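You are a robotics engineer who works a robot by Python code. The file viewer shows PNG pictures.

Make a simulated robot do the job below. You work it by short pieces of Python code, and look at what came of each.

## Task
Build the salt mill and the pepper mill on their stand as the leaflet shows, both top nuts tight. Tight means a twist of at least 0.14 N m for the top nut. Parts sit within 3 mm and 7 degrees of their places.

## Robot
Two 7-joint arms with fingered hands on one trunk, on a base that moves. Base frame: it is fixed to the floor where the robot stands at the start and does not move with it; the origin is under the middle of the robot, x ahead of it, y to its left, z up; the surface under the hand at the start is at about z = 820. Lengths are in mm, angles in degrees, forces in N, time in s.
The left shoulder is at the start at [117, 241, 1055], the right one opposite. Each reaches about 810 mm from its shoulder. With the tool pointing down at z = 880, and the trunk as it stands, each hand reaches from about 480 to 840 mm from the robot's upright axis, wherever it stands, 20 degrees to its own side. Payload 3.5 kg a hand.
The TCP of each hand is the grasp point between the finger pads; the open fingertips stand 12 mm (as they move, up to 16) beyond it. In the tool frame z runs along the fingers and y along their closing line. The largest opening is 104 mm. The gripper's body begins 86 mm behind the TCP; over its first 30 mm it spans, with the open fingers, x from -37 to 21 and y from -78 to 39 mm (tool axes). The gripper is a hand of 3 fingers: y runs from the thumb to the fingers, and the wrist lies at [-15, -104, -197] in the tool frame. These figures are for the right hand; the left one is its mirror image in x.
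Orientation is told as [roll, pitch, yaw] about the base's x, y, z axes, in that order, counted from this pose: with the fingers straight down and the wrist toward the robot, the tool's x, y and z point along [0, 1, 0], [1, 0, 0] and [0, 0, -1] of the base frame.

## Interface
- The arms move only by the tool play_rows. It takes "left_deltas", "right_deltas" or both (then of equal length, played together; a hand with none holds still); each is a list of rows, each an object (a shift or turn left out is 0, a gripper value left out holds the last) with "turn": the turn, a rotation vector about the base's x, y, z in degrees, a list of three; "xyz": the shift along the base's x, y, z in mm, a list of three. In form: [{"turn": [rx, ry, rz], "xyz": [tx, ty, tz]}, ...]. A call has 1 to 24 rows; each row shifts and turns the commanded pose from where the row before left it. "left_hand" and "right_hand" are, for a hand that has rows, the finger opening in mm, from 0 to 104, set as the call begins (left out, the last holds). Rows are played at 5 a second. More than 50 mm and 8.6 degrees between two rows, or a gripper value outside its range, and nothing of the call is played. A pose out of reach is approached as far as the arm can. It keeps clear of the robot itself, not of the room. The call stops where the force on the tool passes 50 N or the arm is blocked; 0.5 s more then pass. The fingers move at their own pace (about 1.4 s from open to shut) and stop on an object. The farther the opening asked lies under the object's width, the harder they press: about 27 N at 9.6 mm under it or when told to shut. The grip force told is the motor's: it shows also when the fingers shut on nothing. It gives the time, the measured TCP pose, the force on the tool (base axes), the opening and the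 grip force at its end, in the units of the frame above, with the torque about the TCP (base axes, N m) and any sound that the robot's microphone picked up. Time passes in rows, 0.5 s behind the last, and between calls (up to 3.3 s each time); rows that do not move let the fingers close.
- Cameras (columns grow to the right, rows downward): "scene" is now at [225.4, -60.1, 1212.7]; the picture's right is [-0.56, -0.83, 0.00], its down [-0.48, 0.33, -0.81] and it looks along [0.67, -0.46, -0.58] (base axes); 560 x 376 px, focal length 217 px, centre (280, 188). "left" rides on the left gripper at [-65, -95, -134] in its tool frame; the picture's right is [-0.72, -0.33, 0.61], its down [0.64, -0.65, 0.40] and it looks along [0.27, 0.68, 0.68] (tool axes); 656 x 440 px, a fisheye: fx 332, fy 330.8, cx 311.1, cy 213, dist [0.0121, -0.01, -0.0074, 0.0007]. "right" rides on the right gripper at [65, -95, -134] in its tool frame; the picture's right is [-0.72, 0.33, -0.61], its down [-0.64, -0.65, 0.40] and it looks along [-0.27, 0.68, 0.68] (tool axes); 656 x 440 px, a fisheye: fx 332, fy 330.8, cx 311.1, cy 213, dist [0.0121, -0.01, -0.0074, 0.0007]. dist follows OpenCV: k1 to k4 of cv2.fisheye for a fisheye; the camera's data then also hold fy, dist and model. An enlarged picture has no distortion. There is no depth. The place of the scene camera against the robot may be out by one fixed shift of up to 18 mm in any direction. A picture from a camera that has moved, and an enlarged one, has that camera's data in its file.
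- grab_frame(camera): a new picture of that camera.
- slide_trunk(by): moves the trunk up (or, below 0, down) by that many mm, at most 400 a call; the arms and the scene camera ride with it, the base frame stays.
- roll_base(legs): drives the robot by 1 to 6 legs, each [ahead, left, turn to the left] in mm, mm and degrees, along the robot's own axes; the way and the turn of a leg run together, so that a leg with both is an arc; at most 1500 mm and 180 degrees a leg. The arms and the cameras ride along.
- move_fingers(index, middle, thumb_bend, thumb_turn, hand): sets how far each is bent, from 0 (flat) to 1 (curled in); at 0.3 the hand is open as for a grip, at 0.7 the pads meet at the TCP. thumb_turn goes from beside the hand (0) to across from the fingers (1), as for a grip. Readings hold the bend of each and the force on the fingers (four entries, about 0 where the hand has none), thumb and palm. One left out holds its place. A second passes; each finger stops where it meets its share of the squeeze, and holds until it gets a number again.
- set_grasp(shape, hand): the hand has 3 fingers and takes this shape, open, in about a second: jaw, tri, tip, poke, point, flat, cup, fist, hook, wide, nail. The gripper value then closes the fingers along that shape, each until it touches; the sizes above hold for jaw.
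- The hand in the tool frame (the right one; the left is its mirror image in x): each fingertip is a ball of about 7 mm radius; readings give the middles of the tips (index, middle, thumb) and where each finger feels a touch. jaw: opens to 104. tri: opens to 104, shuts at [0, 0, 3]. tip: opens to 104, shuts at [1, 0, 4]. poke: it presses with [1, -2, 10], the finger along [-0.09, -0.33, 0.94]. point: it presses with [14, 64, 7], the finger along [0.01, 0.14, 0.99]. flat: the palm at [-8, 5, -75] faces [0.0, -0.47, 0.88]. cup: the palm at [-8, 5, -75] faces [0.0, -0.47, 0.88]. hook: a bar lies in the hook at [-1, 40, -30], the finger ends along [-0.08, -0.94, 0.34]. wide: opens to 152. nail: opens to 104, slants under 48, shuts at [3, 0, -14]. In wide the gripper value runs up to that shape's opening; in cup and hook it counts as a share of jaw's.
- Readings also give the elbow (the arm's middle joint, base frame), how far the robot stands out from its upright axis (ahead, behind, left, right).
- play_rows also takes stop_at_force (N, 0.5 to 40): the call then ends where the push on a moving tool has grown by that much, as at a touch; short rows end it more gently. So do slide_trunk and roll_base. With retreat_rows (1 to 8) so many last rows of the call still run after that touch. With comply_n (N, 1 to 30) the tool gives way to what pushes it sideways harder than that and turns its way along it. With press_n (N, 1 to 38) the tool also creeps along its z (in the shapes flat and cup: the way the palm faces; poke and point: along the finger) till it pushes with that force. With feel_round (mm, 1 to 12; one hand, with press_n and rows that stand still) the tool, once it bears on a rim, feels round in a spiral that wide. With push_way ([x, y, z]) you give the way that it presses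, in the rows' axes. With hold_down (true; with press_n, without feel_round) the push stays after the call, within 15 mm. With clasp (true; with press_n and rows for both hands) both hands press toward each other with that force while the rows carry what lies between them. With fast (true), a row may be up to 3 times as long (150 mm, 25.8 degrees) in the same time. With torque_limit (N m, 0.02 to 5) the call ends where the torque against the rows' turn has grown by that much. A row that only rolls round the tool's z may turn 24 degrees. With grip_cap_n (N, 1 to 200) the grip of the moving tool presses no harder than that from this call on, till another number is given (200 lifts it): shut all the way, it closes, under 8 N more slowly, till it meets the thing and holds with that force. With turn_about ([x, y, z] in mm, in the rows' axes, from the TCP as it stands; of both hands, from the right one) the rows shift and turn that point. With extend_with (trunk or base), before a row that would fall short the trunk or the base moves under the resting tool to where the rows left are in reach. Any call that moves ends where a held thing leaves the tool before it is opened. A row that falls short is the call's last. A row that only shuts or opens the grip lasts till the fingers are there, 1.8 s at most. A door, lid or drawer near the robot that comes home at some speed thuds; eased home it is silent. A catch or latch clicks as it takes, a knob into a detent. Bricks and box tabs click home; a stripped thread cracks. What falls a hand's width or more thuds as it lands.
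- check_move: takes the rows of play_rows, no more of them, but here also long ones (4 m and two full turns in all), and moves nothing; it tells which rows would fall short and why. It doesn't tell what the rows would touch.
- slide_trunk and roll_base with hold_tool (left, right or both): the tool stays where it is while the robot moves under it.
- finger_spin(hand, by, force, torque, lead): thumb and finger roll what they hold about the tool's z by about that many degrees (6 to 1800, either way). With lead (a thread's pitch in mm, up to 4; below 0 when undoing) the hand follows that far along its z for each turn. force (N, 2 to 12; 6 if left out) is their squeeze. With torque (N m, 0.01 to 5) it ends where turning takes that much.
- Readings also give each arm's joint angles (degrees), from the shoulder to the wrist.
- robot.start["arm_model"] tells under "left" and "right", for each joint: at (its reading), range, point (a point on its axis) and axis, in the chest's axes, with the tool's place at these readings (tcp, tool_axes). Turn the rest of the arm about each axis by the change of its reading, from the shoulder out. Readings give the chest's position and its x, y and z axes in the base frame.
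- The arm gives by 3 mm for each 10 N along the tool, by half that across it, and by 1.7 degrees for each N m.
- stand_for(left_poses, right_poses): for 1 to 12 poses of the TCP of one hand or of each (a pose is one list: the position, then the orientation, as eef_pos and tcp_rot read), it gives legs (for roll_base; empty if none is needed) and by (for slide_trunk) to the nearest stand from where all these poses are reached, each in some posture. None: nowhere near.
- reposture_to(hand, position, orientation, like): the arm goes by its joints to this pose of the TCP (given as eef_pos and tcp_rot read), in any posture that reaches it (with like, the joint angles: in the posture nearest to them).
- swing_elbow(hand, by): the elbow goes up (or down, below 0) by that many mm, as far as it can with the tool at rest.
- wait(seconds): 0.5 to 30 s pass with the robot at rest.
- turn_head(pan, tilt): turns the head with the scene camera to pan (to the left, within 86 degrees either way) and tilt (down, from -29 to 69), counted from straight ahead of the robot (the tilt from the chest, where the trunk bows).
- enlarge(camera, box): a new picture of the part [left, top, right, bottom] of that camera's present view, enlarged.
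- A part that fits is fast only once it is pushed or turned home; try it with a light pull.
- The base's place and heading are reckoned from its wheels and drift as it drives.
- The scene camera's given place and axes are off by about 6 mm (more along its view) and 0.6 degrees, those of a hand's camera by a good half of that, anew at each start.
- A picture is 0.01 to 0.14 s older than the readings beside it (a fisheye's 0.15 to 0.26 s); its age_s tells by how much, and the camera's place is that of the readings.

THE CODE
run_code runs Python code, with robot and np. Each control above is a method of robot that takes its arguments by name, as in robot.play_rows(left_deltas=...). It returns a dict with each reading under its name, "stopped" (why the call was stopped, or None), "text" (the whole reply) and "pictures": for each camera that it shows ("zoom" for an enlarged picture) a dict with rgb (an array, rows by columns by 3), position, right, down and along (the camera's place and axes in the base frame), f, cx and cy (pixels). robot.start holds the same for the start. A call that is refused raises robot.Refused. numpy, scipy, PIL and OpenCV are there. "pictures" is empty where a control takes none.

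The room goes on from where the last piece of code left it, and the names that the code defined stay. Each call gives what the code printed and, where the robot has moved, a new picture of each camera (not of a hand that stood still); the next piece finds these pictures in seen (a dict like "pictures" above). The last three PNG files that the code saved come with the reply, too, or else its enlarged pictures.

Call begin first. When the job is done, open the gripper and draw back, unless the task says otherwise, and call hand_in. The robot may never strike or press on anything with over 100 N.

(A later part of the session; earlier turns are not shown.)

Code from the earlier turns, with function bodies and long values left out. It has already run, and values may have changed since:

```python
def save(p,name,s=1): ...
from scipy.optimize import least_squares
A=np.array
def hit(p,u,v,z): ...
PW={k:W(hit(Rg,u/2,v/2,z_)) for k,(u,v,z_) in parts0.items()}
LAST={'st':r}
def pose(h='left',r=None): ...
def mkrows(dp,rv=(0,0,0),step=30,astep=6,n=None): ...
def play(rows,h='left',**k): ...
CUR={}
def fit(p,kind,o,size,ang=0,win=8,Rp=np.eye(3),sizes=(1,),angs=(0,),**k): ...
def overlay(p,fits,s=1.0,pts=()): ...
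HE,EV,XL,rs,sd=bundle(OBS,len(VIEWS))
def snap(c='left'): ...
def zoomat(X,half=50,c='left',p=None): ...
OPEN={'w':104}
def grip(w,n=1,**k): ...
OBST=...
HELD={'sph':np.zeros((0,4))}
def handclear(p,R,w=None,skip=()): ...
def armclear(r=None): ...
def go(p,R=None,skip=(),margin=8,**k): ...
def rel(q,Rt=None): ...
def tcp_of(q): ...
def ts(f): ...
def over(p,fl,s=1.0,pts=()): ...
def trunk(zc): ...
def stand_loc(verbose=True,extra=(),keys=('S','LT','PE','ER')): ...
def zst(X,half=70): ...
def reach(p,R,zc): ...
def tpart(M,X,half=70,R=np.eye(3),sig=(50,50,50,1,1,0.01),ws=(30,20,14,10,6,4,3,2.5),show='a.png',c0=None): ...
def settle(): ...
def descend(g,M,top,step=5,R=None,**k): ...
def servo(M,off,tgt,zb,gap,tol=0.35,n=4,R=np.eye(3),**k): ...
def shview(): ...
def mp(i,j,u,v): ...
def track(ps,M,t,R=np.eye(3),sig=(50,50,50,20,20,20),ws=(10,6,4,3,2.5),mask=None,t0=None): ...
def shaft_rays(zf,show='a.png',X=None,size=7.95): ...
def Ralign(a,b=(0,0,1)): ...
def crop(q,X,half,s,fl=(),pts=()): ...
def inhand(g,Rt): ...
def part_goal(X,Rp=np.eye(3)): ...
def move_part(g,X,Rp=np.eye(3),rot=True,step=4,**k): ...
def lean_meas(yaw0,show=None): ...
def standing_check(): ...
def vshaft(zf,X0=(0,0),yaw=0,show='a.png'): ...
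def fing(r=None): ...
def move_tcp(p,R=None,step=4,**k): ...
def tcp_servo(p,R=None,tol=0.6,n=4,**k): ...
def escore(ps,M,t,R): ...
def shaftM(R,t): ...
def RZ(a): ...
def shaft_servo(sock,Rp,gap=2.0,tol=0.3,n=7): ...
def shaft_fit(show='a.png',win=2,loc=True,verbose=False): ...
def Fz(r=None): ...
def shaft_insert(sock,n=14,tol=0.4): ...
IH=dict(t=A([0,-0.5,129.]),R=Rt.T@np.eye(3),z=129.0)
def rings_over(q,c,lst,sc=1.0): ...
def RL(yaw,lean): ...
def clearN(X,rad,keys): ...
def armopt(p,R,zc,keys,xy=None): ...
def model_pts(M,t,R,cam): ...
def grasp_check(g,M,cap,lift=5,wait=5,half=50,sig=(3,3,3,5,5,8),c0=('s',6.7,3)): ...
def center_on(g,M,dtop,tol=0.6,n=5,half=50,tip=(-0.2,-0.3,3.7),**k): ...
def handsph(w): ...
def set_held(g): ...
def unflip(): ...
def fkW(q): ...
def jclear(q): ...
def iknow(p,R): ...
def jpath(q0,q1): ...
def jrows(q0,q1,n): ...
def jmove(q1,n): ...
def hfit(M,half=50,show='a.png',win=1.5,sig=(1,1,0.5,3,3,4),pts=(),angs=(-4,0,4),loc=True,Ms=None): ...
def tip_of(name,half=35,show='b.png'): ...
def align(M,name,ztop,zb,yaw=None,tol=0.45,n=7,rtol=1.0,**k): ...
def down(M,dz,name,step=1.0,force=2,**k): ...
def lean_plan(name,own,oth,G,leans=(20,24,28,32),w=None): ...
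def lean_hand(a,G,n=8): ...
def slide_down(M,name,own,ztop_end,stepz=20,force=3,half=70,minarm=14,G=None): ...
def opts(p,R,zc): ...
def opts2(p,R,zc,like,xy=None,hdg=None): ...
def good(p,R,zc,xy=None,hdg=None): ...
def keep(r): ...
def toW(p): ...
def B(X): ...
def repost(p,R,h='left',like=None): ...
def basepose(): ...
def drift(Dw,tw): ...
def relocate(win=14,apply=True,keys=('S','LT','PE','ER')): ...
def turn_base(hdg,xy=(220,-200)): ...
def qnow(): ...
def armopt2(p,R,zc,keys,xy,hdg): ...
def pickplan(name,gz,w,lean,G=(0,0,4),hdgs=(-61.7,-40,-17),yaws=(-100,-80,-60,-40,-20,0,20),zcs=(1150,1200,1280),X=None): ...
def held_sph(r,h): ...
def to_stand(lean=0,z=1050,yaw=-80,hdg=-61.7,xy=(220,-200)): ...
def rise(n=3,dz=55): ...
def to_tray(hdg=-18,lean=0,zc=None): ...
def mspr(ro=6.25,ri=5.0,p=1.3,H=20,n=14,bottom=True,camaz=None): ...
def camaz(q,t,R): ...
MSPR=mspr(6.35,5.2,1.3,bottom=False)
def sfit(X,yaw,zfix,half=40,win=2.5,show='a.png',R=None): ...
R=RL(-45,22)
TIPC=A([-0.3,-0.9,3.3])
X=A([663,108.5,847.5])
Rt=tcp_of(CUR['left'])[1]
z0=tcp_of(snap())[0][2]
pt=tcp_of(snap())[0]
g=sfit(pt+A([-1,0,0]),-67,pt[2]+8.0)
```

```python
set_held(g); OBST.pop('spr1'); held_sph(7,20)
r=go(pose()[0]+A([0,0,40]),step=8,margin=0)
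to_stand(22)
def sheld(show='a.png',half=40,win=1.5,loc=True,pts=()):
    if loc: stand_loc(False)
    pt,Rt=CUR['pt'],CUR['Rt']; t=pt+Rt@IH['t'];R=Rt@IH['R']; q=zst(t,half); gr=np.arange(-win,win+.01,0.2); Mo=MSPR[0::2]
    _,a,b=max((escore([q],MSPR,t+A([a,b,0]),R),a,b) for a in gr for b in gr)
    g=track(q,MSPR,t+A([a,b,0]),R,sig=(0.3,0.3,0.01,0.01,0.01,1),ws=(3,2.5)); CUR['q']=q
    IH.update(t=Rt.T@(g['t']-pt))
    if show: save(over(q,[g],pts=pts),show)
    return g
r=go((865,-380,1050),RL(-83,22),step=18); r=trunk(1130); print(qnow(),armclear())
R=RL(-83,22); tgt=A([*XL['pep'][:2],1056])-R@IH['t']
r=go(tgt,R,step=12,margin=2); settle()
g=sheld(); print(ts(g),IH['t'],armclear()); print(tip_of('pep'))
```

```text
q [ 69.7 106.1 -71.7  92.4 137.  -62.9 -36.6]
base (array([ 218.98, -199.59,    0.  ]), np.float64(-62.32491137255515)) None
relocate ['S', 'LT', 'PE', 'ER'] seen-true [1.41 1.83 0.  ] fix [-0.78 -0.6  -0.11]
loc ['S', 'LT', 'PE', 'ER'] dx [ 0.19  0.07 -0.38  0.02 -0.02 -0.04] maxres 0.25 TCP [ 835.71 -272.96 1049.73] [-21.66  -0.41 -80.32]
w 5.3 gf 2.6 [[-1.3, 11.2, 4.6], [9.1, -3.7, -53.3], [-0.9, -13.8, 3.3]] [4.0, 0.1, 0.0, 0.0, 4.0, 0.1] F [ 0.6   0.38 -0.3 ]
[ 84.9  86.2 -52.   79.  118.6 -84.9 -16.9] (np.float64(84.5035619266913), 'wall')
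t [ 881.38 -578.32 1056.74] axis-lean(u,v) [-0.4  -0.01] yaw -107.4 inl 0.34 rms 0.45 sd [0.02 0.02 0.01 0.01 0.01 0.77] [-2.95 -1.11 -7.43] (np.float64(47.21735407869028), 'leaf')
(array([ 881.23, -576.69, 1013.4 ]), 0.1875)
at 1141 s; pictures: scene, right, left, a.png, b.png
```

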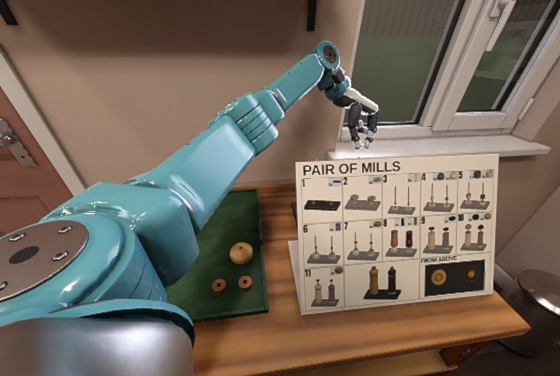

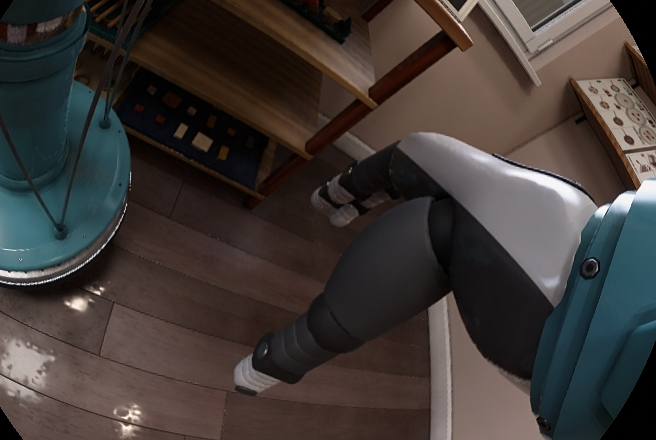

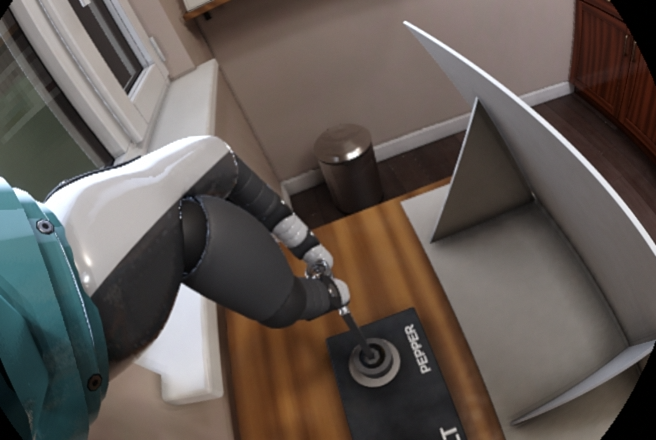

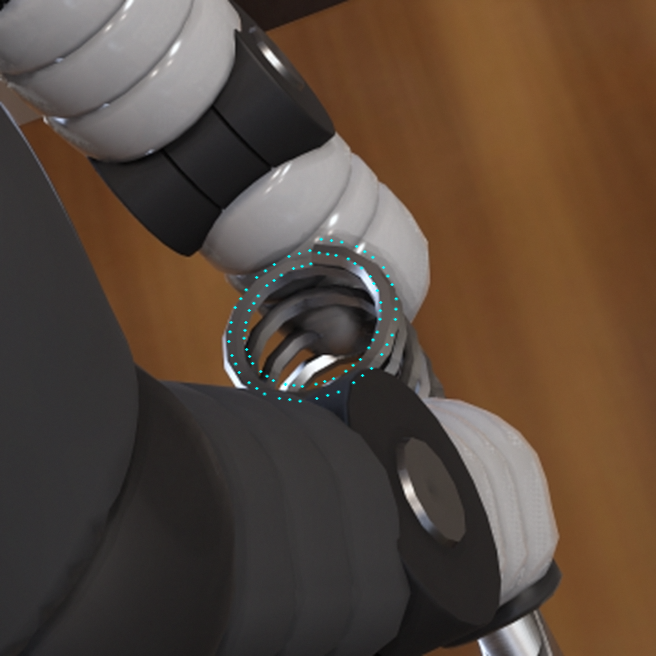

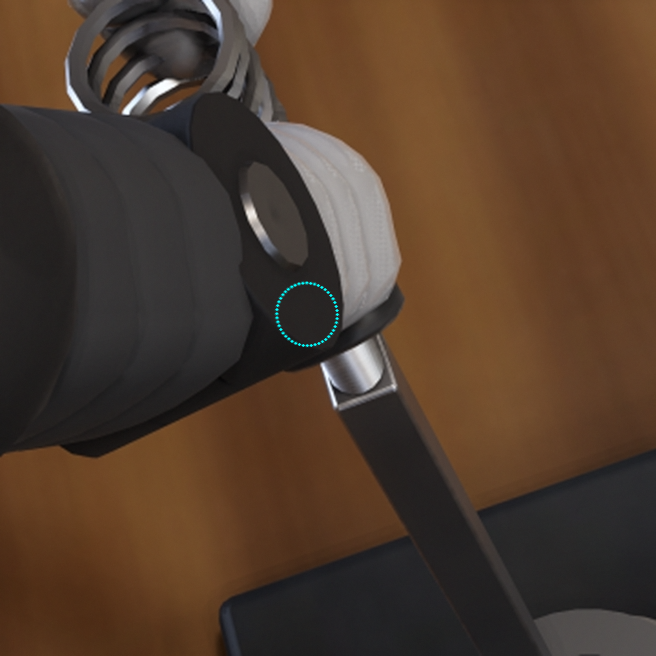

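```python
def salign(name,ztop,tol=0.35,n=7,bias=(0,0),**k):
    tgt=A([*(XL[name][:2]+A(bias)),ztop])
    for it in range(n):
        settle(); g=sheld(**k); e=g['t']-tgt; print('  err',e,'inl %.2f'%g['inl'],IH['t'],Fz())
        if (np.hypot(*e[:2])<tol and abs(e[2])<1.2) or it==n-1: break
        play(mkrows(-e*(0.7 if np.linalg.norm(e)<1.2 else 1),step=3),stop_at_force=2)
    return g
g=salign('pep',1040,tol=0.6)
r=play(mkrows((0,0,-16),step=1),stop_at_force=1.8)
g=salign('pep',1024,tol=0.35,pts=[A([*XL['pep'][:2],1016])])
```

```text
err [ 2.02 -1.5  16.96] inl 0.31 [-2.58 -1.28 -7.57] [ 0.07 -0.41 -0.4 ]
  err [-0.17  0.53 -0.15] inl 0.28 [-2.57 -1.28 -7.58] [-0.14  1.03 -0.6 ]
  err [0.54 0.92 0.13] inl 0.35 [-2.57 -1.31 -7.58] [-0.56 -0.47  0.4 ]
  err [0.56 0.95 0.16] inl 0.35 [-2.59 -1.34 -7.57] [-0.86  0.93 -0.2 ]
  err [0.54 0.31 0.81] inl 0.32 [-2.56 -1.26 -7.58] [ 0.12 -0.27 -0.1 ]
  err [-0.64 -0.16 -0.85] inl 0.35 [-2.58 -1.29 -7.57] [ 0.4  -1.36  0.3 ]
  err [-0.61 -0.14 -0.87] inl 0.32 [-2.56 -1.29 -7.58] [ 0.15 -0.81 -0.3 ]
  err [ 0.64 -0.18  0.41] inl 0.33 [-2.57 -1.3  -7.58] [-0.23 -0.21 -0.2 ]
  err [-0.09 -0.26  0.03] inl 0.30 [-2.55 -1.25 -7.59] [-0.19 -0.31  0.7 ]
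at 1155 s; pictures: scene, left, a.png
```

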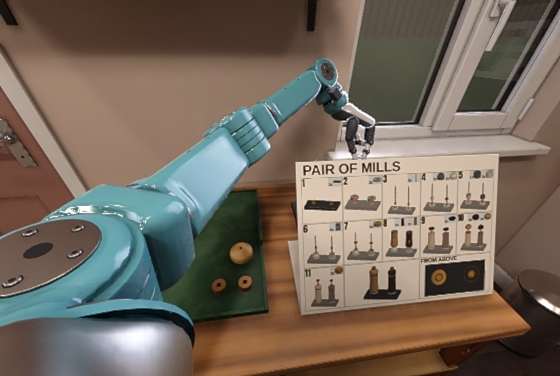

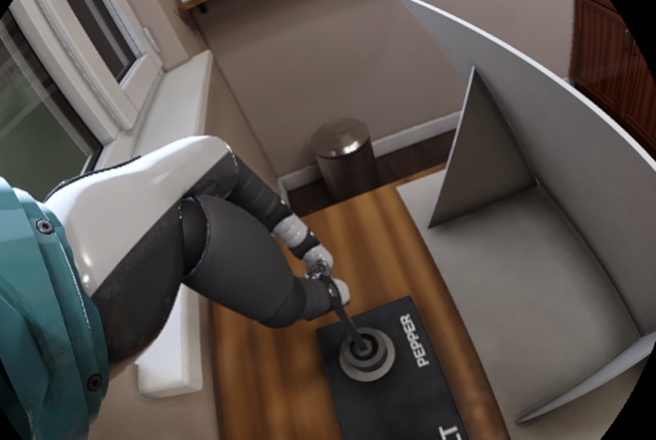

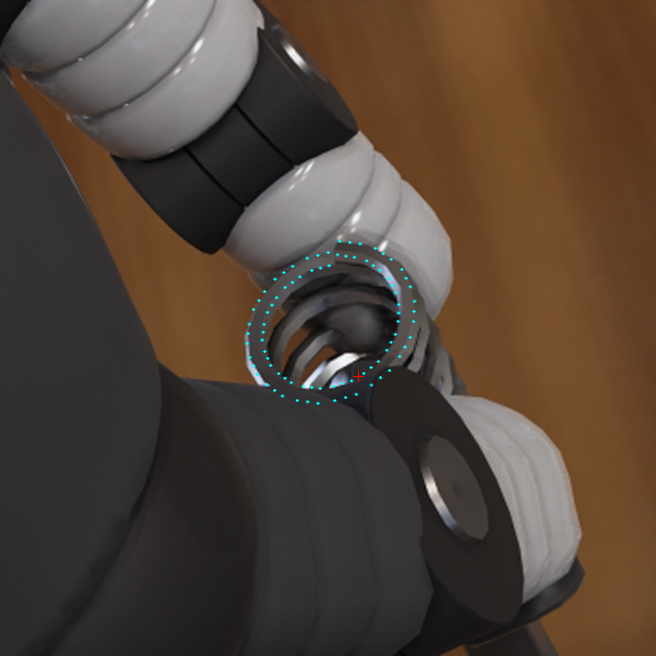

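```python
r=play(mkrows((0,0,-9),step=0.7),stop_at_force=1.8); settle()
g=sheld(show='b.png',pts=[A([*XL['pep'][:2],1016])]); print(g['t']-A([*XL['pep'][:2],0]),IH['t'],Fz()); fing()
if not r['stopped'] and Fz()[2]<1.3:
    r=play(mkrows((0,0,-10),step=0.7),stop_at_force=1.8); settle()
    g=sheld(pts=[A([*XL['pep'][:2],1016])]); print(g['t']-A([*XL['pep'][:2],0]),IH['t'],Fz()); fing()
```

```text
[  -0.31   -0.24 1014.79] [-2.59 -1.3  -7.57] [ 0.    1.21 -0.1 ]
w 6.1 gf 2.5 [[-1.3, 11.2, 4.6], [9.1, -3.7, -53.3], [-0.9, -13.8, 3.3]] [4.1, 0.0, 0.0, 0.1, 4.1, 0.0] F [ 0.    1.21 -0.1 ]
[   0.07    0.31 1005.07] [-2.51 -1.37 -7.6 ] [ 0.8  -0.08  0.2 ]
w 6.1 gf 3.4 [[-1.3, 11.2, 4.6], [9.1, -3.7, -53.3], [-0.9, -13.8, 3.3]] [4.1, 0.1, 0.0, 0.0, 4.1, 0.0] F [ 0.8  -0.08  0.2 ]
at 1163 s; pictures: scene, left, b.png, a.png
```

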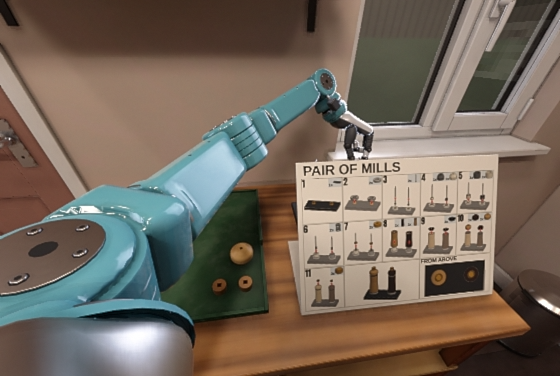

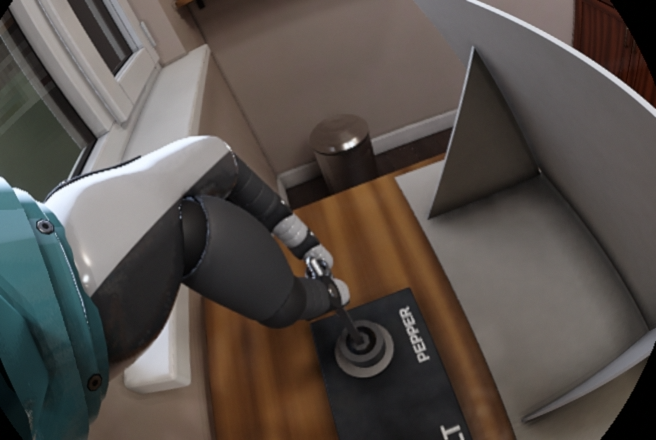

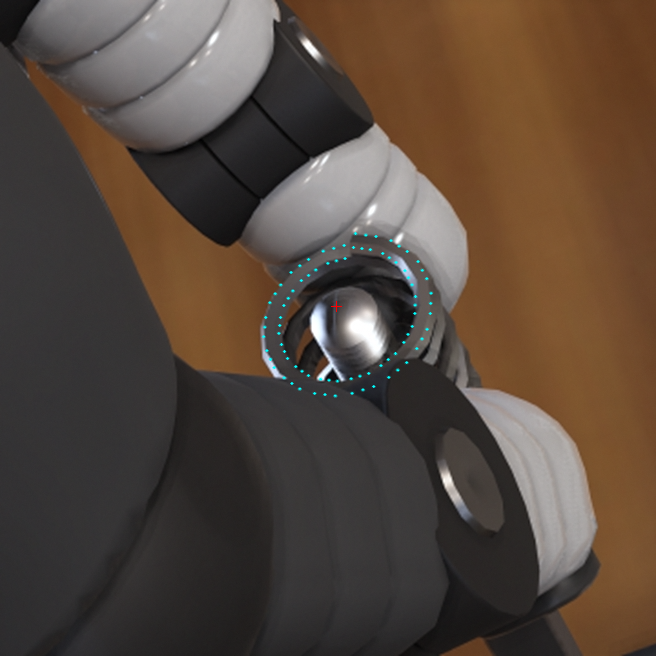

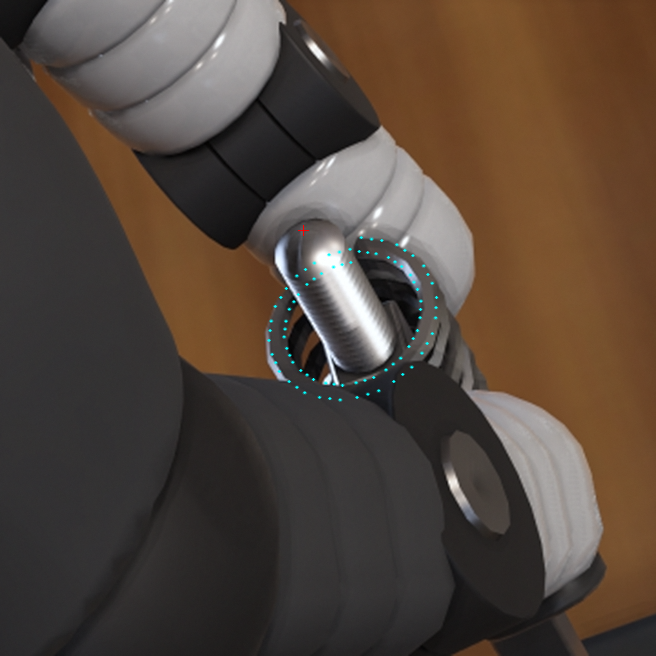

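```python
slide_down(MSPR,'pep','shP',902,stepz=19,force=2.2,minarm=12); print(qnow())
t=CUR['pt']+CUR['Rt']@IH['t']; print(t)
if t[2]<915:
    r=grip(26,4); settle(); HELD['sph']=np.zeros((0,4)); stand_loc(); save(zst(A([*XL['pep'][:2],885]),60),'b.png')
    rise(3,52)
    r=go((868,-480,1050),RL(-80,8),step=15); settle(); stand_loc()
    q=zst(A([*XL['pep'][:2],880]),40); save(over(q,[dict(M=[('c',6.2,0,'all'),('c',6.2,-20,'near')],t=A([*XL['pep'][:2],896]),R=np.eye(3))]),'a.png')
```

```text
part [ -0.33  -0.33 986.1 ] F [-0.89  0.26  0.5 ] w 6.1 arm 41 leaf hand 60 shS elb [ 763.53 -262.94 1106.  ]
  part [ -0.8    0.43 967.56] F [ 0.12 -0.27  0.  ] w 6.1 arm 41 leaf hand 47 shS elb [ 764.75 -255.69 1094.  ]
  part [  0.14   0.53 946.91] F [ 0.35 -0.28 -0.1 ] w 6.1 arm 40 leaf hand 36 shS elb [ 761.86 -258.76 1084.  ]
  part [  0.56   0.78 929.42] F [-0.68  1.01  0.8 ] w 6.1 arm 39 leaf hand 30 shS elb [ 763.56 -259.85 1074.7 ]
  part [  0.03  -0.2  909.85] F [-0.17  0.14 -0.4 ] w 6.1 arm 27 shS hand 21 shS elb [ 758.34 -261.89 1070.2 ]
  part [  0.17  -0.22 902.12] F [0.19 0.31 0.6 ] w 6.1 arm 22 shS hand 14 shS elb [ 759.68 -262.92 1062.5 ]
[ 79.8  47.5 -51.4  42.5 100.4 -71.8 -28.5]
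[ 879.98 -576.59  902.12]
loc ['PE', 'ER'] dx [-1.88 -0.18  1.17 -0.   -0.09 -0.  ] maxres 0.11 TCP [ 879.68 -578.03  894.16] [-21.78  -0.18 -82.6 ]
[ 877.23 -577.55  946.  ] [1.35 0.17 0.4 ] (np.float64(40.857522076847545), 'leaf') [ 86.   49.3 -54.2  45.  100.8 -75.5 -24.1]
[ 877.77 -578.74  998.3 ] [ 0.35 -0.28  0.8 ] (np.float64(43.366520640155045), 'leaf') [ 92.7  48.2 -53.8  43.2  98.4 -81.1 -21.3]
[ 877.3  -577.96 1050.1 ] [-0.68 -0.2  -0.3 ] (np.float64(48.295717420114784), 'leaf') [100.5  45.4 -53.7  37.8  95.6 -86.8 -20.6]
loc ['S', 'LT', 'PE', 'ER'] dx [ 0.19  0.89 -0.58 -0.06 -0.01 -0.02] maxres 0.25 TCP [ 869.9  -480.49 1050.37] [ -7.99   0.41 -80.04]
at 1190 s; pictures: scene, left, b.png, a.png
```

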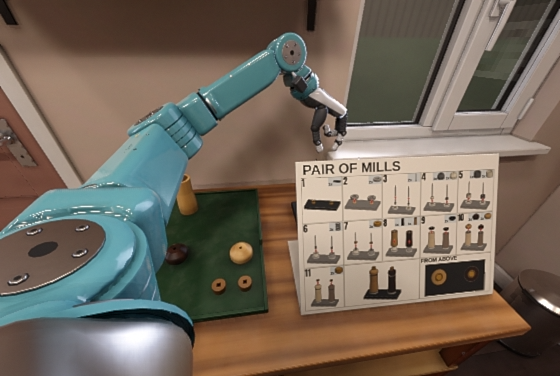

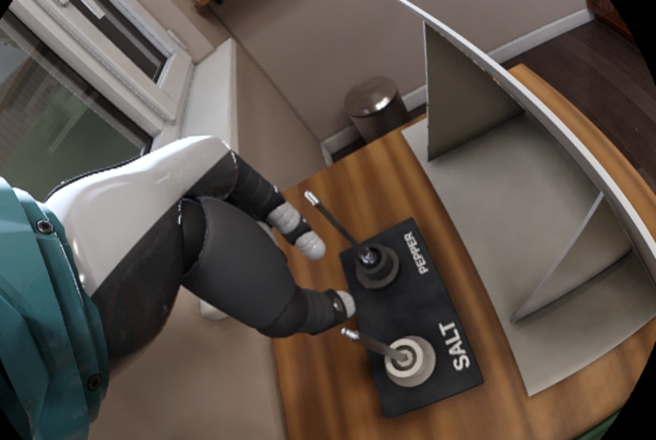

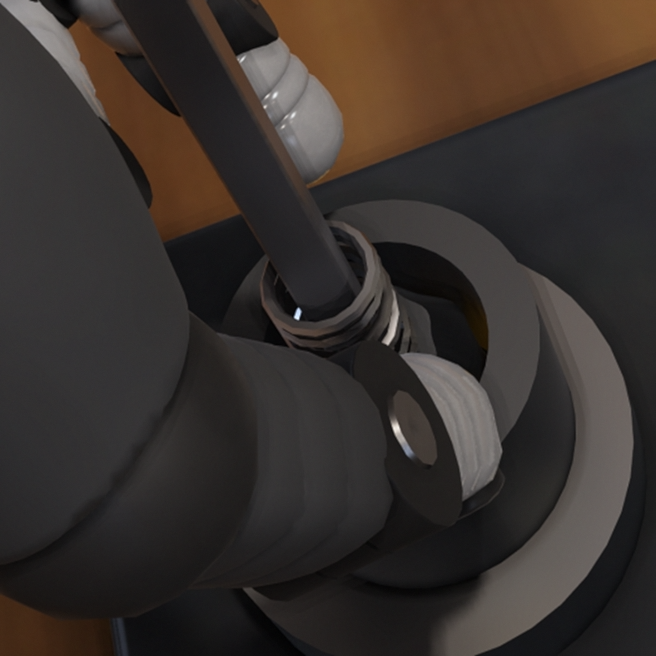

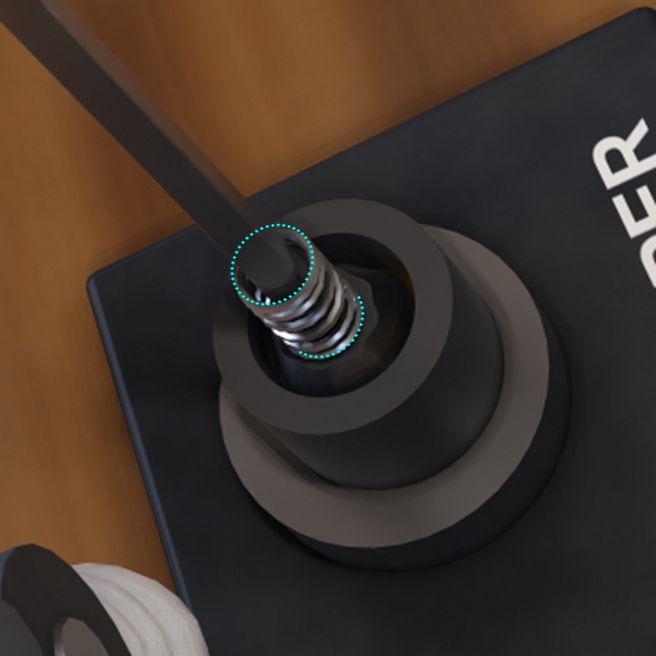

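```python
OBST['spP']=(879.8,-576.4,7,897)
r=grip(24,1,grip_cap_n=4)
to_tray(-10,0,1240)
r=go((765,140,1000),RL(-88,-14),step=15); settle(); print(qnow())
p=snap(); qa=zoomat((801,118,942),70); 
f=fit(qa,'c',(801,120,942),23,win=8,sizes=(0.9,0.95,1,1.05,1.1)); print(f['c'],f['size'],f['inl']); save(overlay(qa,[f]),'b.png')
r=go((748,118,960),RL(-88,-14),step=10); settle()
p=snap(); q=zoomat((750,118,840),60); save(over(q,[],pts=[(750,117,847.5),(720.4,83.7,837),(801,118,827.6)]),'a.png')
```

```text
base (array([ 222.97, -202.97,    0.  ]), np.float64(-10.538950117214796)) None
q [ 81.8 103.1 -78.2 109.   97.6 -50.5  -8.4]
[ 79.4  79.3 -79.   85.1 122.2 -63.8 -86.2]
[798.81 118.37 942.  ] 24.99083566608962 0.7395833333333334
at 1203 s; pictures: scene, right, left, b.png, a.png
```

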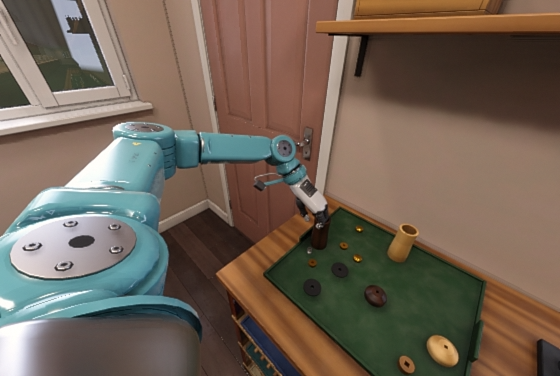

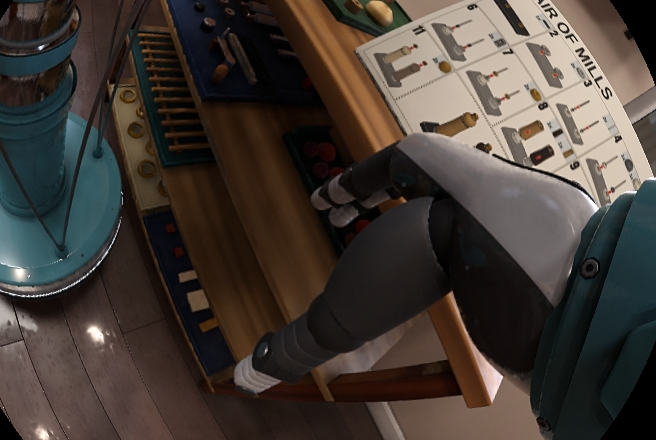

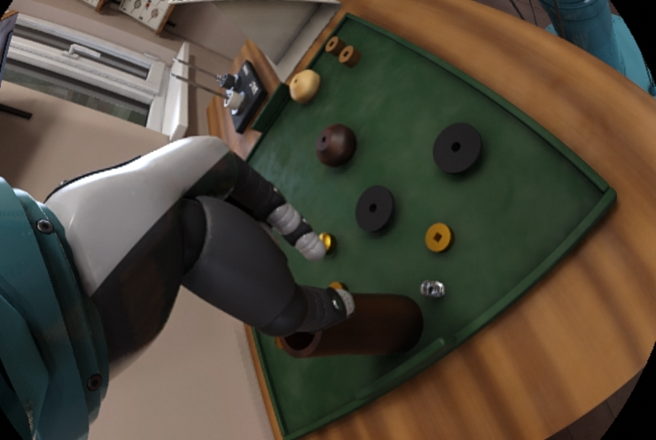

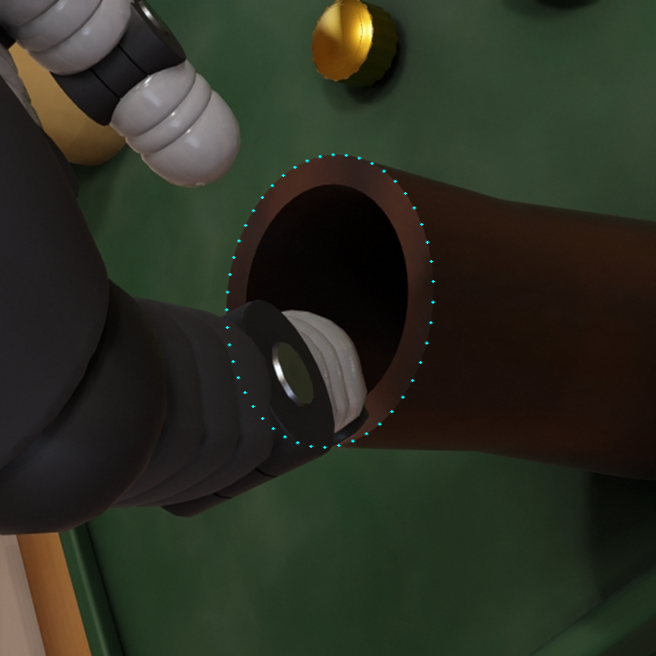

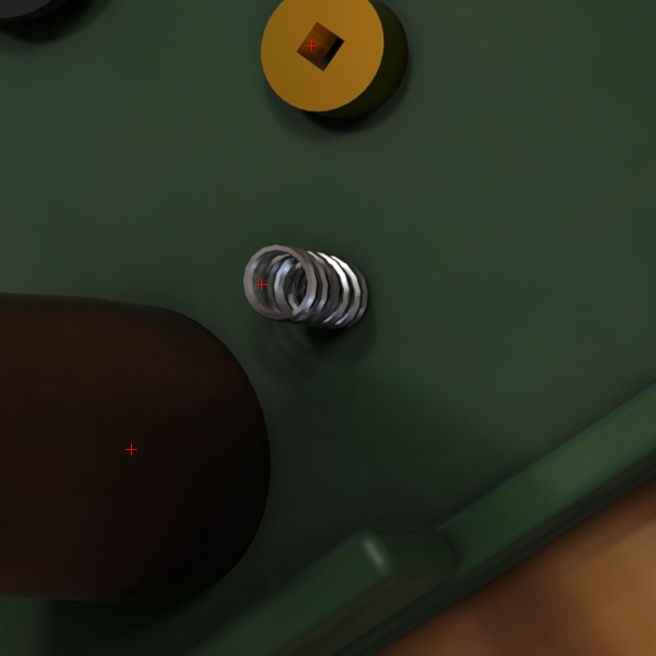

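```python
print('spring top',hit(q,280,283,847)); 
Pb=A([hit(q,u,v,827.6) for u,v in ((200,330),(245,375),(268,440),(262,510),(230,565),(170,595))]); 
s_=least_squares(lambda x:np.hypot(Pb[:,0]-x[0],Pb[:,1]-x[1])-x[2],[800,118,26]); print('body foot',s_.x,s_.fun)
print('handle',[hit(q,375,548,z) for z in (840,850,860)],'foot',hit(q,455,585,835))
for k,u in enumerate(range(765,840,10)): OBST['hd%d'%k]=(u,163,6,855)
OBST['bodyD']=(799,119,27,943); OBST['bush1']=(719,85,12,838)
X=hit(q,280,283,847); PW['spr2']=X
for yaw in (-100,-92,-85,-78):
    print(yaw,[(lean,'%.0f %s'%min(handclear(A([X[0],X[1],838.5+dz])-RL(yaw,lean)@TIPC,RL(yaw,lean),w=24,skip=('spr2',)) for dz in (0,15,40,70))) for lean in (-6,-10,-14,-18)])
print(handsph(24))
```

```text
spring top [747.19 118.55 847.  ]
body foot [797.59 119.65  25.93] [-0.21  0.2   0.23 -0.15 -0.27  0.21]
handle [array([761.58, 158.55, 840.  ]), array([756.84, 160.93, 850.  ]), array([752.11, 163.31, 860.  ])] foot [755.58 167.74 835.  ]
-100 [(-6, '-1 bodyD'), (-10, '2 bush1'), (-14, '1 bush1'), (-18, '0 bush1')]
-92 [(-6, '0 bodyD'), (-10, '3 bush1'), (-14, '2 bush1'), (-18, '1 bush1')]
-85 [(-6, '1 bodyD'), (-10, '5 bush1'), (-14, '4 bush1'), (-18, '3 bush1')]
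-78 [(-6, '1 bodyD'), (-10, '7 bush1'), (-14, '6 bush1'), (-18, '5 bush1')]
[[  -9.     19.      3.      7.5 ]
 [  -9.36   23.6    -6.6     8.2 ]
 [  -9.72   28.2   -16.2     8.9 ]
 [ -10.08   32.8   -25.8     9.6 ]
 [ -10.44   37.4   -35.4    10.3 ]
 [ -10.8    42.    -45.     11.  ]
 [ -10.8    42.    -45.     11.  ]
 [ -11.1    36.33  -58.33   12.33]
 [ -11.4    30.67  -71.67   13.67]
 [ -11.7    25.    -85.     15.  ]
 [   9.     19.      3.      7.5 ]
 [   9.36   23.6    -6.6     8.2 ]
 [   9.72   28.2   -16.2     8.9 ]
 [  10.08   32.8   -25.8     9.6 ]
 [  10.44   37.4   -35.4    10.3 ]
 [  10.8    42.    -45.     11.  ]
 [  10.8    42.    -45.     11.  ]
 [  11.1    36.33  -58.33   12.33]
 [  11.4    30.67  -71.67   13.67]
 [  11.7    25.    -85.     15.  ]
 [   0.    -19.      3.      7.5 ]
 [   0.    -21.8    -4.6     8.6 ]
 [   0.    -24.6   -12.2     9.7 ]
 [   0.    -27.4   -19.8    10.8 ]
 [   0.    -30.2   -27.4    11.9 ]
 [   0.    -33.    -35.     13.  ]
 [   0.    -33.    -35.     16.  ]
 [   0.    -33.67  -53.33   19.33]
 [   0.    -34.33  -71.67   22.67]
 [   0.    -35.    -90.     26.  ]
 [   5.     10.   -100.     28.  ]
 [   6.     -8.33 -105.     30.  ]
 [   7.    -26.67 -110.     32.  ]
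 [   8.    -45.   -115.     34.  ]
 [  15.    -55.   -130.     48.  ]
 [  15.    -71.33 -152.33   49.33]
 [  15.    -87.67 -174.67   50.67]
 [  15.   -104.   -197.     52.  ]
 [ -68.   -100.   -142.     28.  ]
 [ -48.67  -95.   -149.67   26.  ]
 [ -29.33  -90.   -157.33   24.  ]
 [ -10.    -85.   -165.     22.  ]
 [ -55.   -115.   -175.     22.  ]]
at 1203 s; pictures: none, as the robot has not moved
```

```python
_handsph_old=handsph
def handsph(w):
    S=_handsph_old(w)
    if OPEN['shape']=='tip':
        S=S.copy(); S[:6,0]=np.linspace(-0.5,-9,6); keepi=[i for i in range(len(S)) if not 10<=i<=14]
        S=np.vstack([S[keepi],[[9,-4,-48,8],[9,10,-36,9],[9,25,-36,9],[9,30,-42,9]]])
    return S
OBST['hd9']=(759,162,6,855)
def gaps(p,R,w,names):
    S=handsph(w); X_=A(p)+S[:,:3]@R.T
    return {k:round(float((np.hypot(np.maximum(np.hypot(X_[:,0]-OBST[k][0],X_[:,1]-OBST[k][1])-OBST[k][2],0),np.maximum(X_[:,2]-OBST[k][3],0))-S[:,3]).min()),1) for k in names}
for lean in (-14,-17,-20):
    R=RL(-80,lean); print(lean,gaps(A([X[0],X[1],838.5])-R@TIPC,R,24,('bodyD','bush1','hd9','hd0')),good(A([X[0],X[1],842]),R,1240))
R=RL(-80,-17); G0=A([X[0],X[1],838.5])-R@TIPC
r=go(G0-R[:,2]*100,R,step=8); r=go(G0-R[:,2]*32,R,step=6,skip=('spr2',)); settle(); print(qnow())
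q=zoomat(X,40,p=snap()); save(q,'b.png')
```

```text
-14 {'bodyD': 15.6, 'bush1': 11.8, 'hd9': 12.3, 'hd0': 17.5} (52, array([ 14.,  56., -12.,  86.,  89., -62., -81.]))
-17 {'bodyD': 17.8, 'bush1': 11.3, 'hd9': 13.2, 'hd0': 18.3} (51, array([ 10.,  52.,  -4.,  88.,  84., -64., -82.]))
-20 {'bodyD': 18.1, 'bush1': 10.8, 'hd9': 13.9, 'hd0': 19.0} (51, array([  7.,  52.,  -2.,  91.,  83., -61., -83.]))
[ 68.7  79.6 -92.3  94.1 121.7 -32.  -87.1]
at 1208 s; pictures: scene, left, b.png
```

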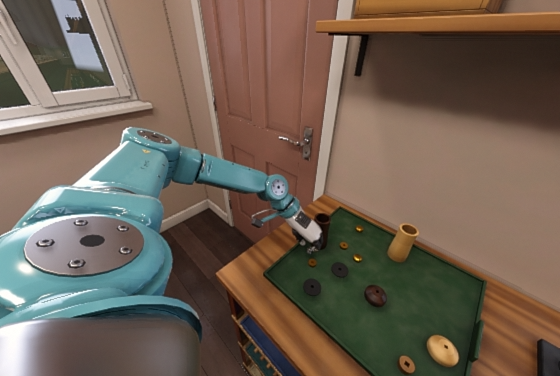

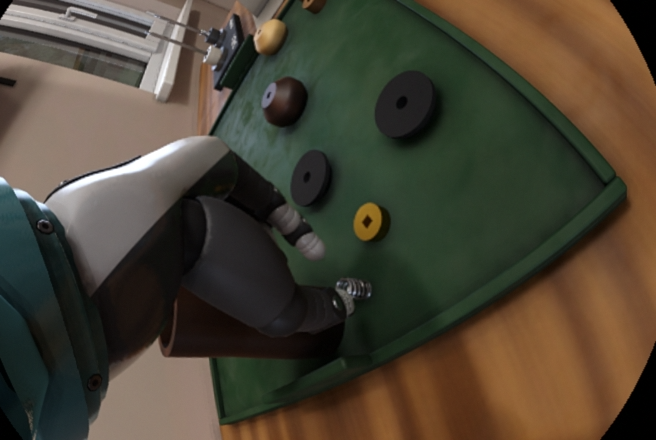

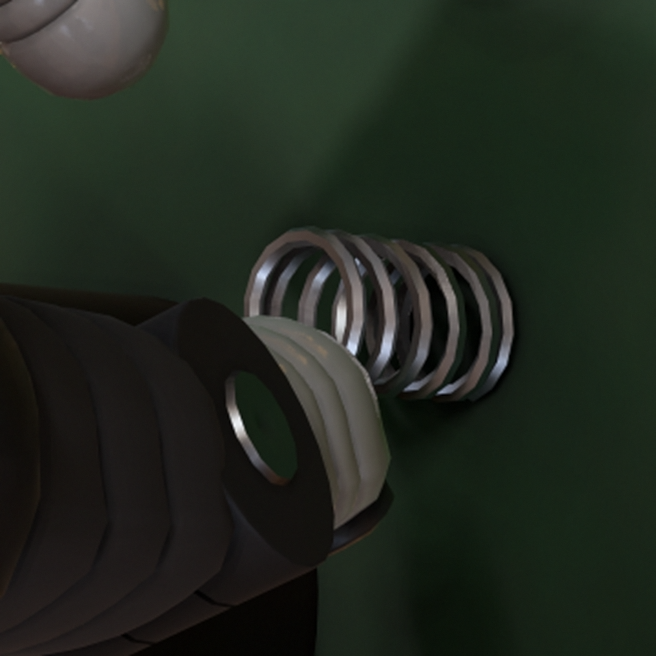

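```python
def sfit2(X,zfix,yaws,half=40,win=2.5,show='a.png'):
    p=snap(); pt,Rt=tcp_of(p); q=rel(zoomat(X,half)); o=A([X[0],X[1],zfix])-pt; gr=np.arange(-win,win+.01,0.25)
    sc=sorted(((escore([q],MSPR,o+A([a,b,0]),RZ(y)),a,b,y) for a in gr for b in gr for y in yaws),reverse=True); _,a,b,y=sc[0]
    g=track(q,MSPR,o+A([a,b,0]),RZ(y),sig=(0.3,0.3,0.01,0.01,0.01,4),ws=(3,2.5)); g['W']=g['t']+pt; print(ts(g),'W',g['W']); CUR['q']=q
    if show: save(over(q,[g]),show)
    return g
g=sfit2(X,847.5,(60,90,120,150),show='b.png')
Rt=tcp_of(CUR['left'])[1]; d=g['t']-Rt@TIPC-A([0,0,9.5]); print(d)
if np.linalg.norm(d-Rt[:,2]*32)<4:
    r=play(mkrows(d,step=2),stop_at_force=2); settle()
    g=sfit2(g['W'],847.5,(60,75,90,105,120,135,150)); Rt=tcp_of(CUR['left'])[1]; print('off',g['t']-Rt@TIPC); fing(); print(qnow())
```

```text
t [ 10.59   1.6  -25.21] axis-lean(u,v) [-0.  0.] yaw 63.1 inl 0.31 rms 0.39 sd [0.03 0.02 0.01 0.01 0.01 1.46] W [748.33 117.51 847.5 ]
[ 10.07   0.59 -31.47]
t [-0.16  2.25  6.48] axis-lean(u,v) [-0.  0.] yaw 59.6 inl 0.28 rms 0.44 sd [0.03 0.02 0.01 0.01 0.01 1.39] W [747.78 118.8  847.5 ]
off [-0.69  1.24  9.72]
w 24.0 gf 0.0 [[0.4, 18.3, 3.8], [9.2, -4.1, -46.7], [-1.1, -20.1, 3.2]] [0.0, 0.0, 0.0, 0.1, 0.0, 0.1] F [-0.21  0.46  0.1 ]
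[ 64.2  74.9 -91.   87.4 126.4 -30.6 -93.6]
at 1213 s; pictures: scene, left, b.png, a.png
```

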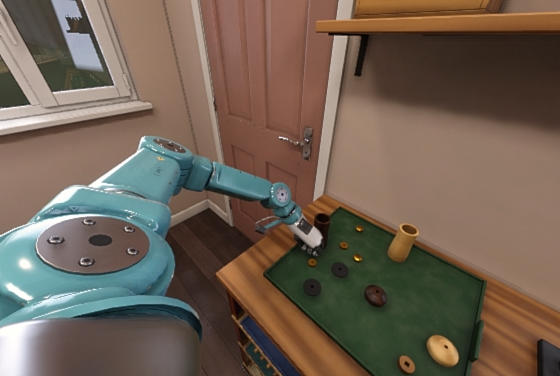

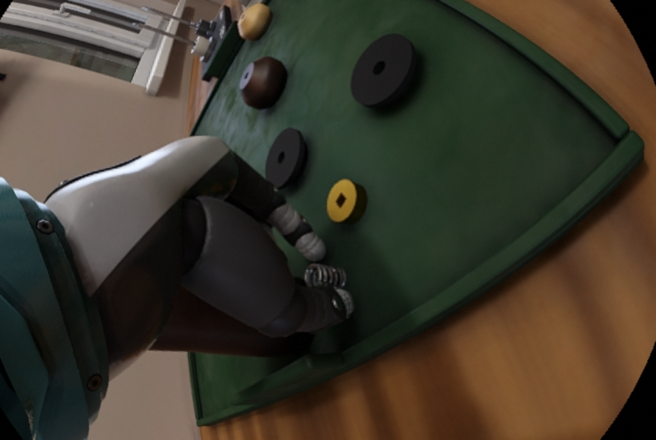

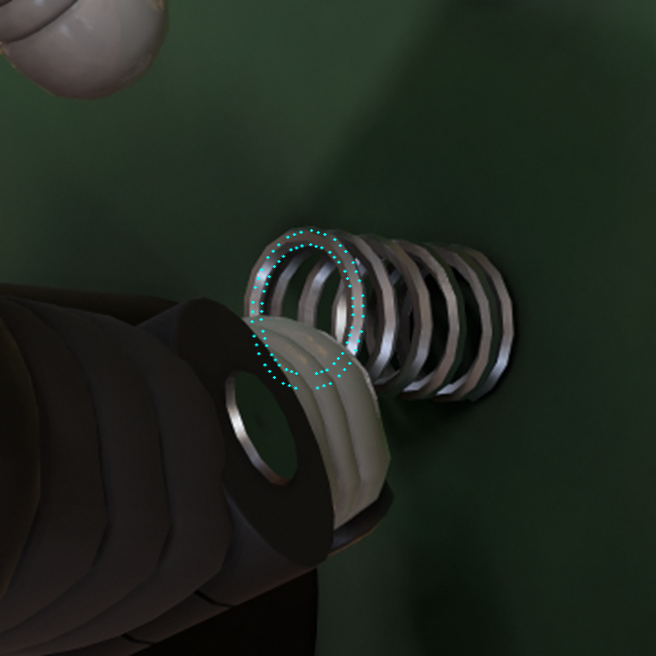

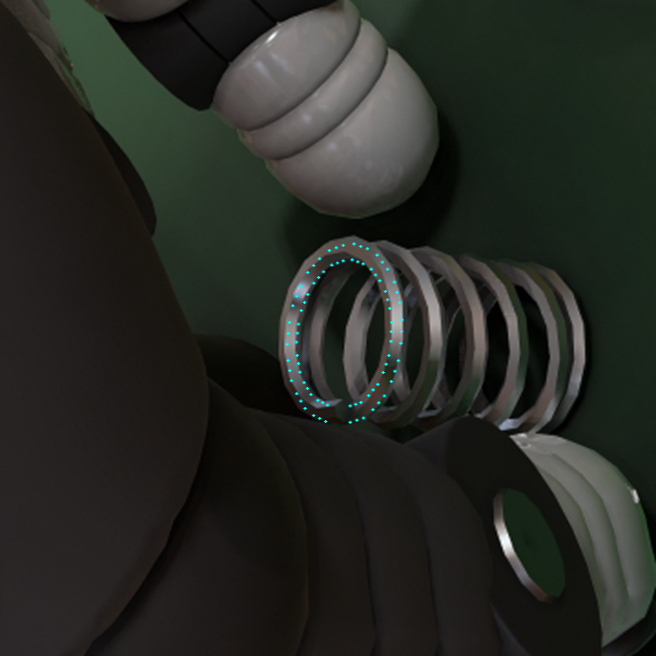

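```python
r=play(mkrows((-0.1,0.9,0),step=0.5)); settle(); z0=tcp_of(snap())[0][2]
r=grip(0,1,grip_cap_n=4)
for k in range(6):
    r=settle()
    if r['left_finger forces'][0]>3.5: break
fing(); OPEN['w']=16; snap(); save(zoomat((747.8,118.8,842),40),'b.png')
r=play(mkrows((-1,0,10),step=2)); settle(); fing(); keep(robot.wait(seconds=4)); fing()
pt=tcp_of(snap())[0]; print(z0,pt)
g=sfit2(pt+A([0.3,1,0]),pt[2]+847.5-z0,(60,))
```

```text
w 4.5 gf 3.6 [[-1.0, 11.2, 4.9], [8.9, -3.3, -53.7], [-0.1, -13.3, 4.3]] [6.0, 0.0, 0.0, 0.1, 5.6, 0.0] F [-0.63 -0.07  1.2 ]
w 5.2 gf 2.7 [[-2.0, 11.9, 5.5], [8.3, -3.5, -52.6], [0.8, -12.3, 3.3]] [4.8, 0.1, 0.0, 0.0, 4.8, 0.0] F [ 0.5  -0.87  0.6 ]
w 5.2 gf 2.8 [[-2.0, 11.9, 5.5], [8.3, -3.5, -52.6], [0.8, -12.3, 3.3]] [4.8, 0.0, 0.0, 0.0, 4.7, 0.0] F [-0.42 -0.52  0.3 ]
841.5345982515779 [747.5  117.46 851.47]
t [ 1.19 -0.85  5.97] axis-lean(u,v) [-0.  0.] yaw 60.4 inl 0.28 rms 0.44 sd [0.03 0.03 0.01 0.01 0.01 1.69] W [748.69 116.61 857.44]
at 1222 s; pictures: scene, left, b.png, a.png
```

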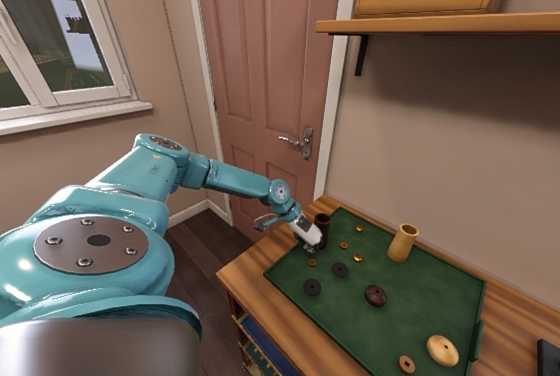

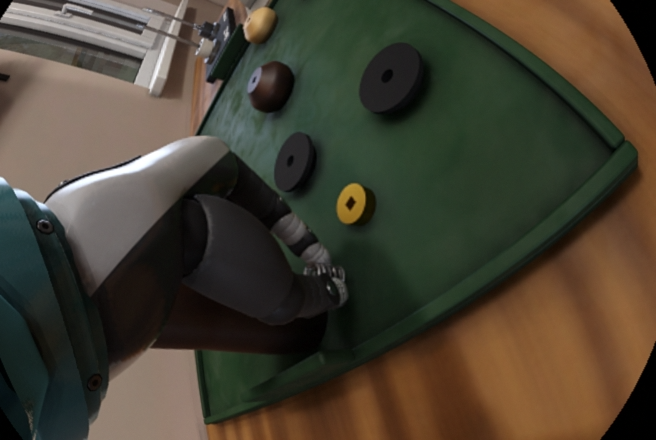

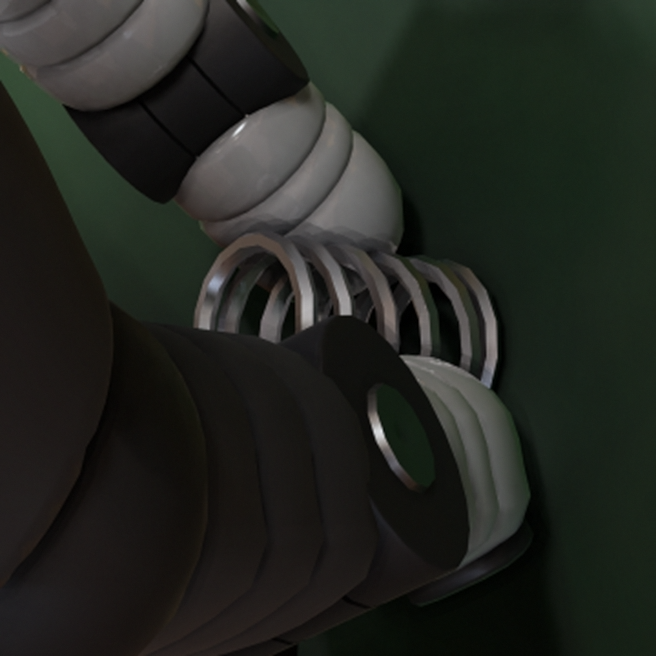

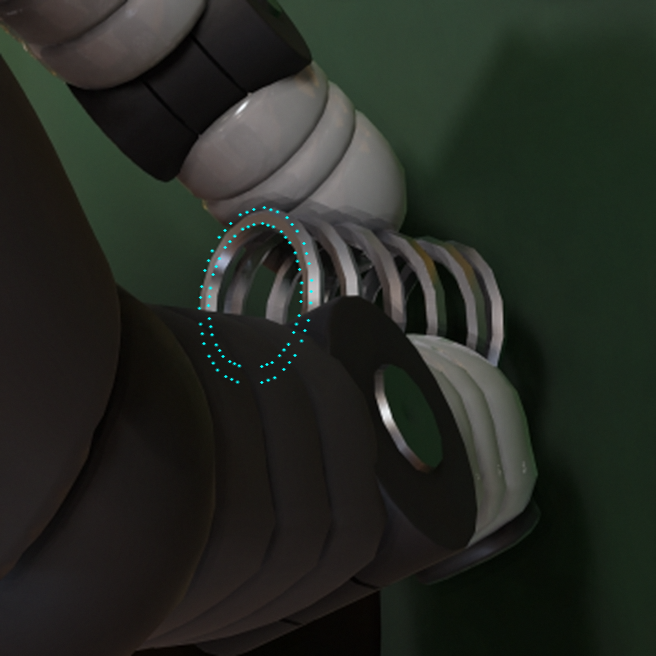

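```python
OBST.pop('spr2'); R=RL(-80,-17); p=pose()[0]
r=go(p+A([-25,0,12]),R,step=5,margin=3); r=go((665,108,858),R,step=8); print(qnow())
r=go((665,108,845),R,step=3,margin=3)
r=play(mkrows((0,0,-6),step=0.4),stop_at_force=1.5); settle(); print(pose()[0],Fz()); fing()
pt=tcp_of(snap())[0]; g=sfit2(pt+A([1,-0.5,0]),pt[2]+6,(60,),show='b.png')
```

```text
[ 61.1  88.5 -93.2 109.  116.3 -22.  -83.6]
!! stopped in row 12 (left hand): the force on the tool changed by as much as was asked; the commanded pose now lies on the row's line, as far along as the tool got []
[664.48 108.8  841.9 ] [ 0.29 -0.64  0.4 ]
w 5.3 gf 2.7 [[-2.0, 11.9, 5.5], [8.3, -3.5, -52.6], [0.8, -12.3, 3.3]] [4.9, 0.1, 0.0, 0.1, 5.0, 0.0] F [ 0.29 -0.64  0.4 ]
t [ 1.32 -0.81  6.  ] axis-lean(u,v) [0. 0.] yaw 60.2 inl 0.26 rms 0.40 sd [0.03 0.03 0.01 0.01 0.01 1.64] W [667.34 108.63 847.48]
at 1230 s; pictures: scene, left, b.png
```

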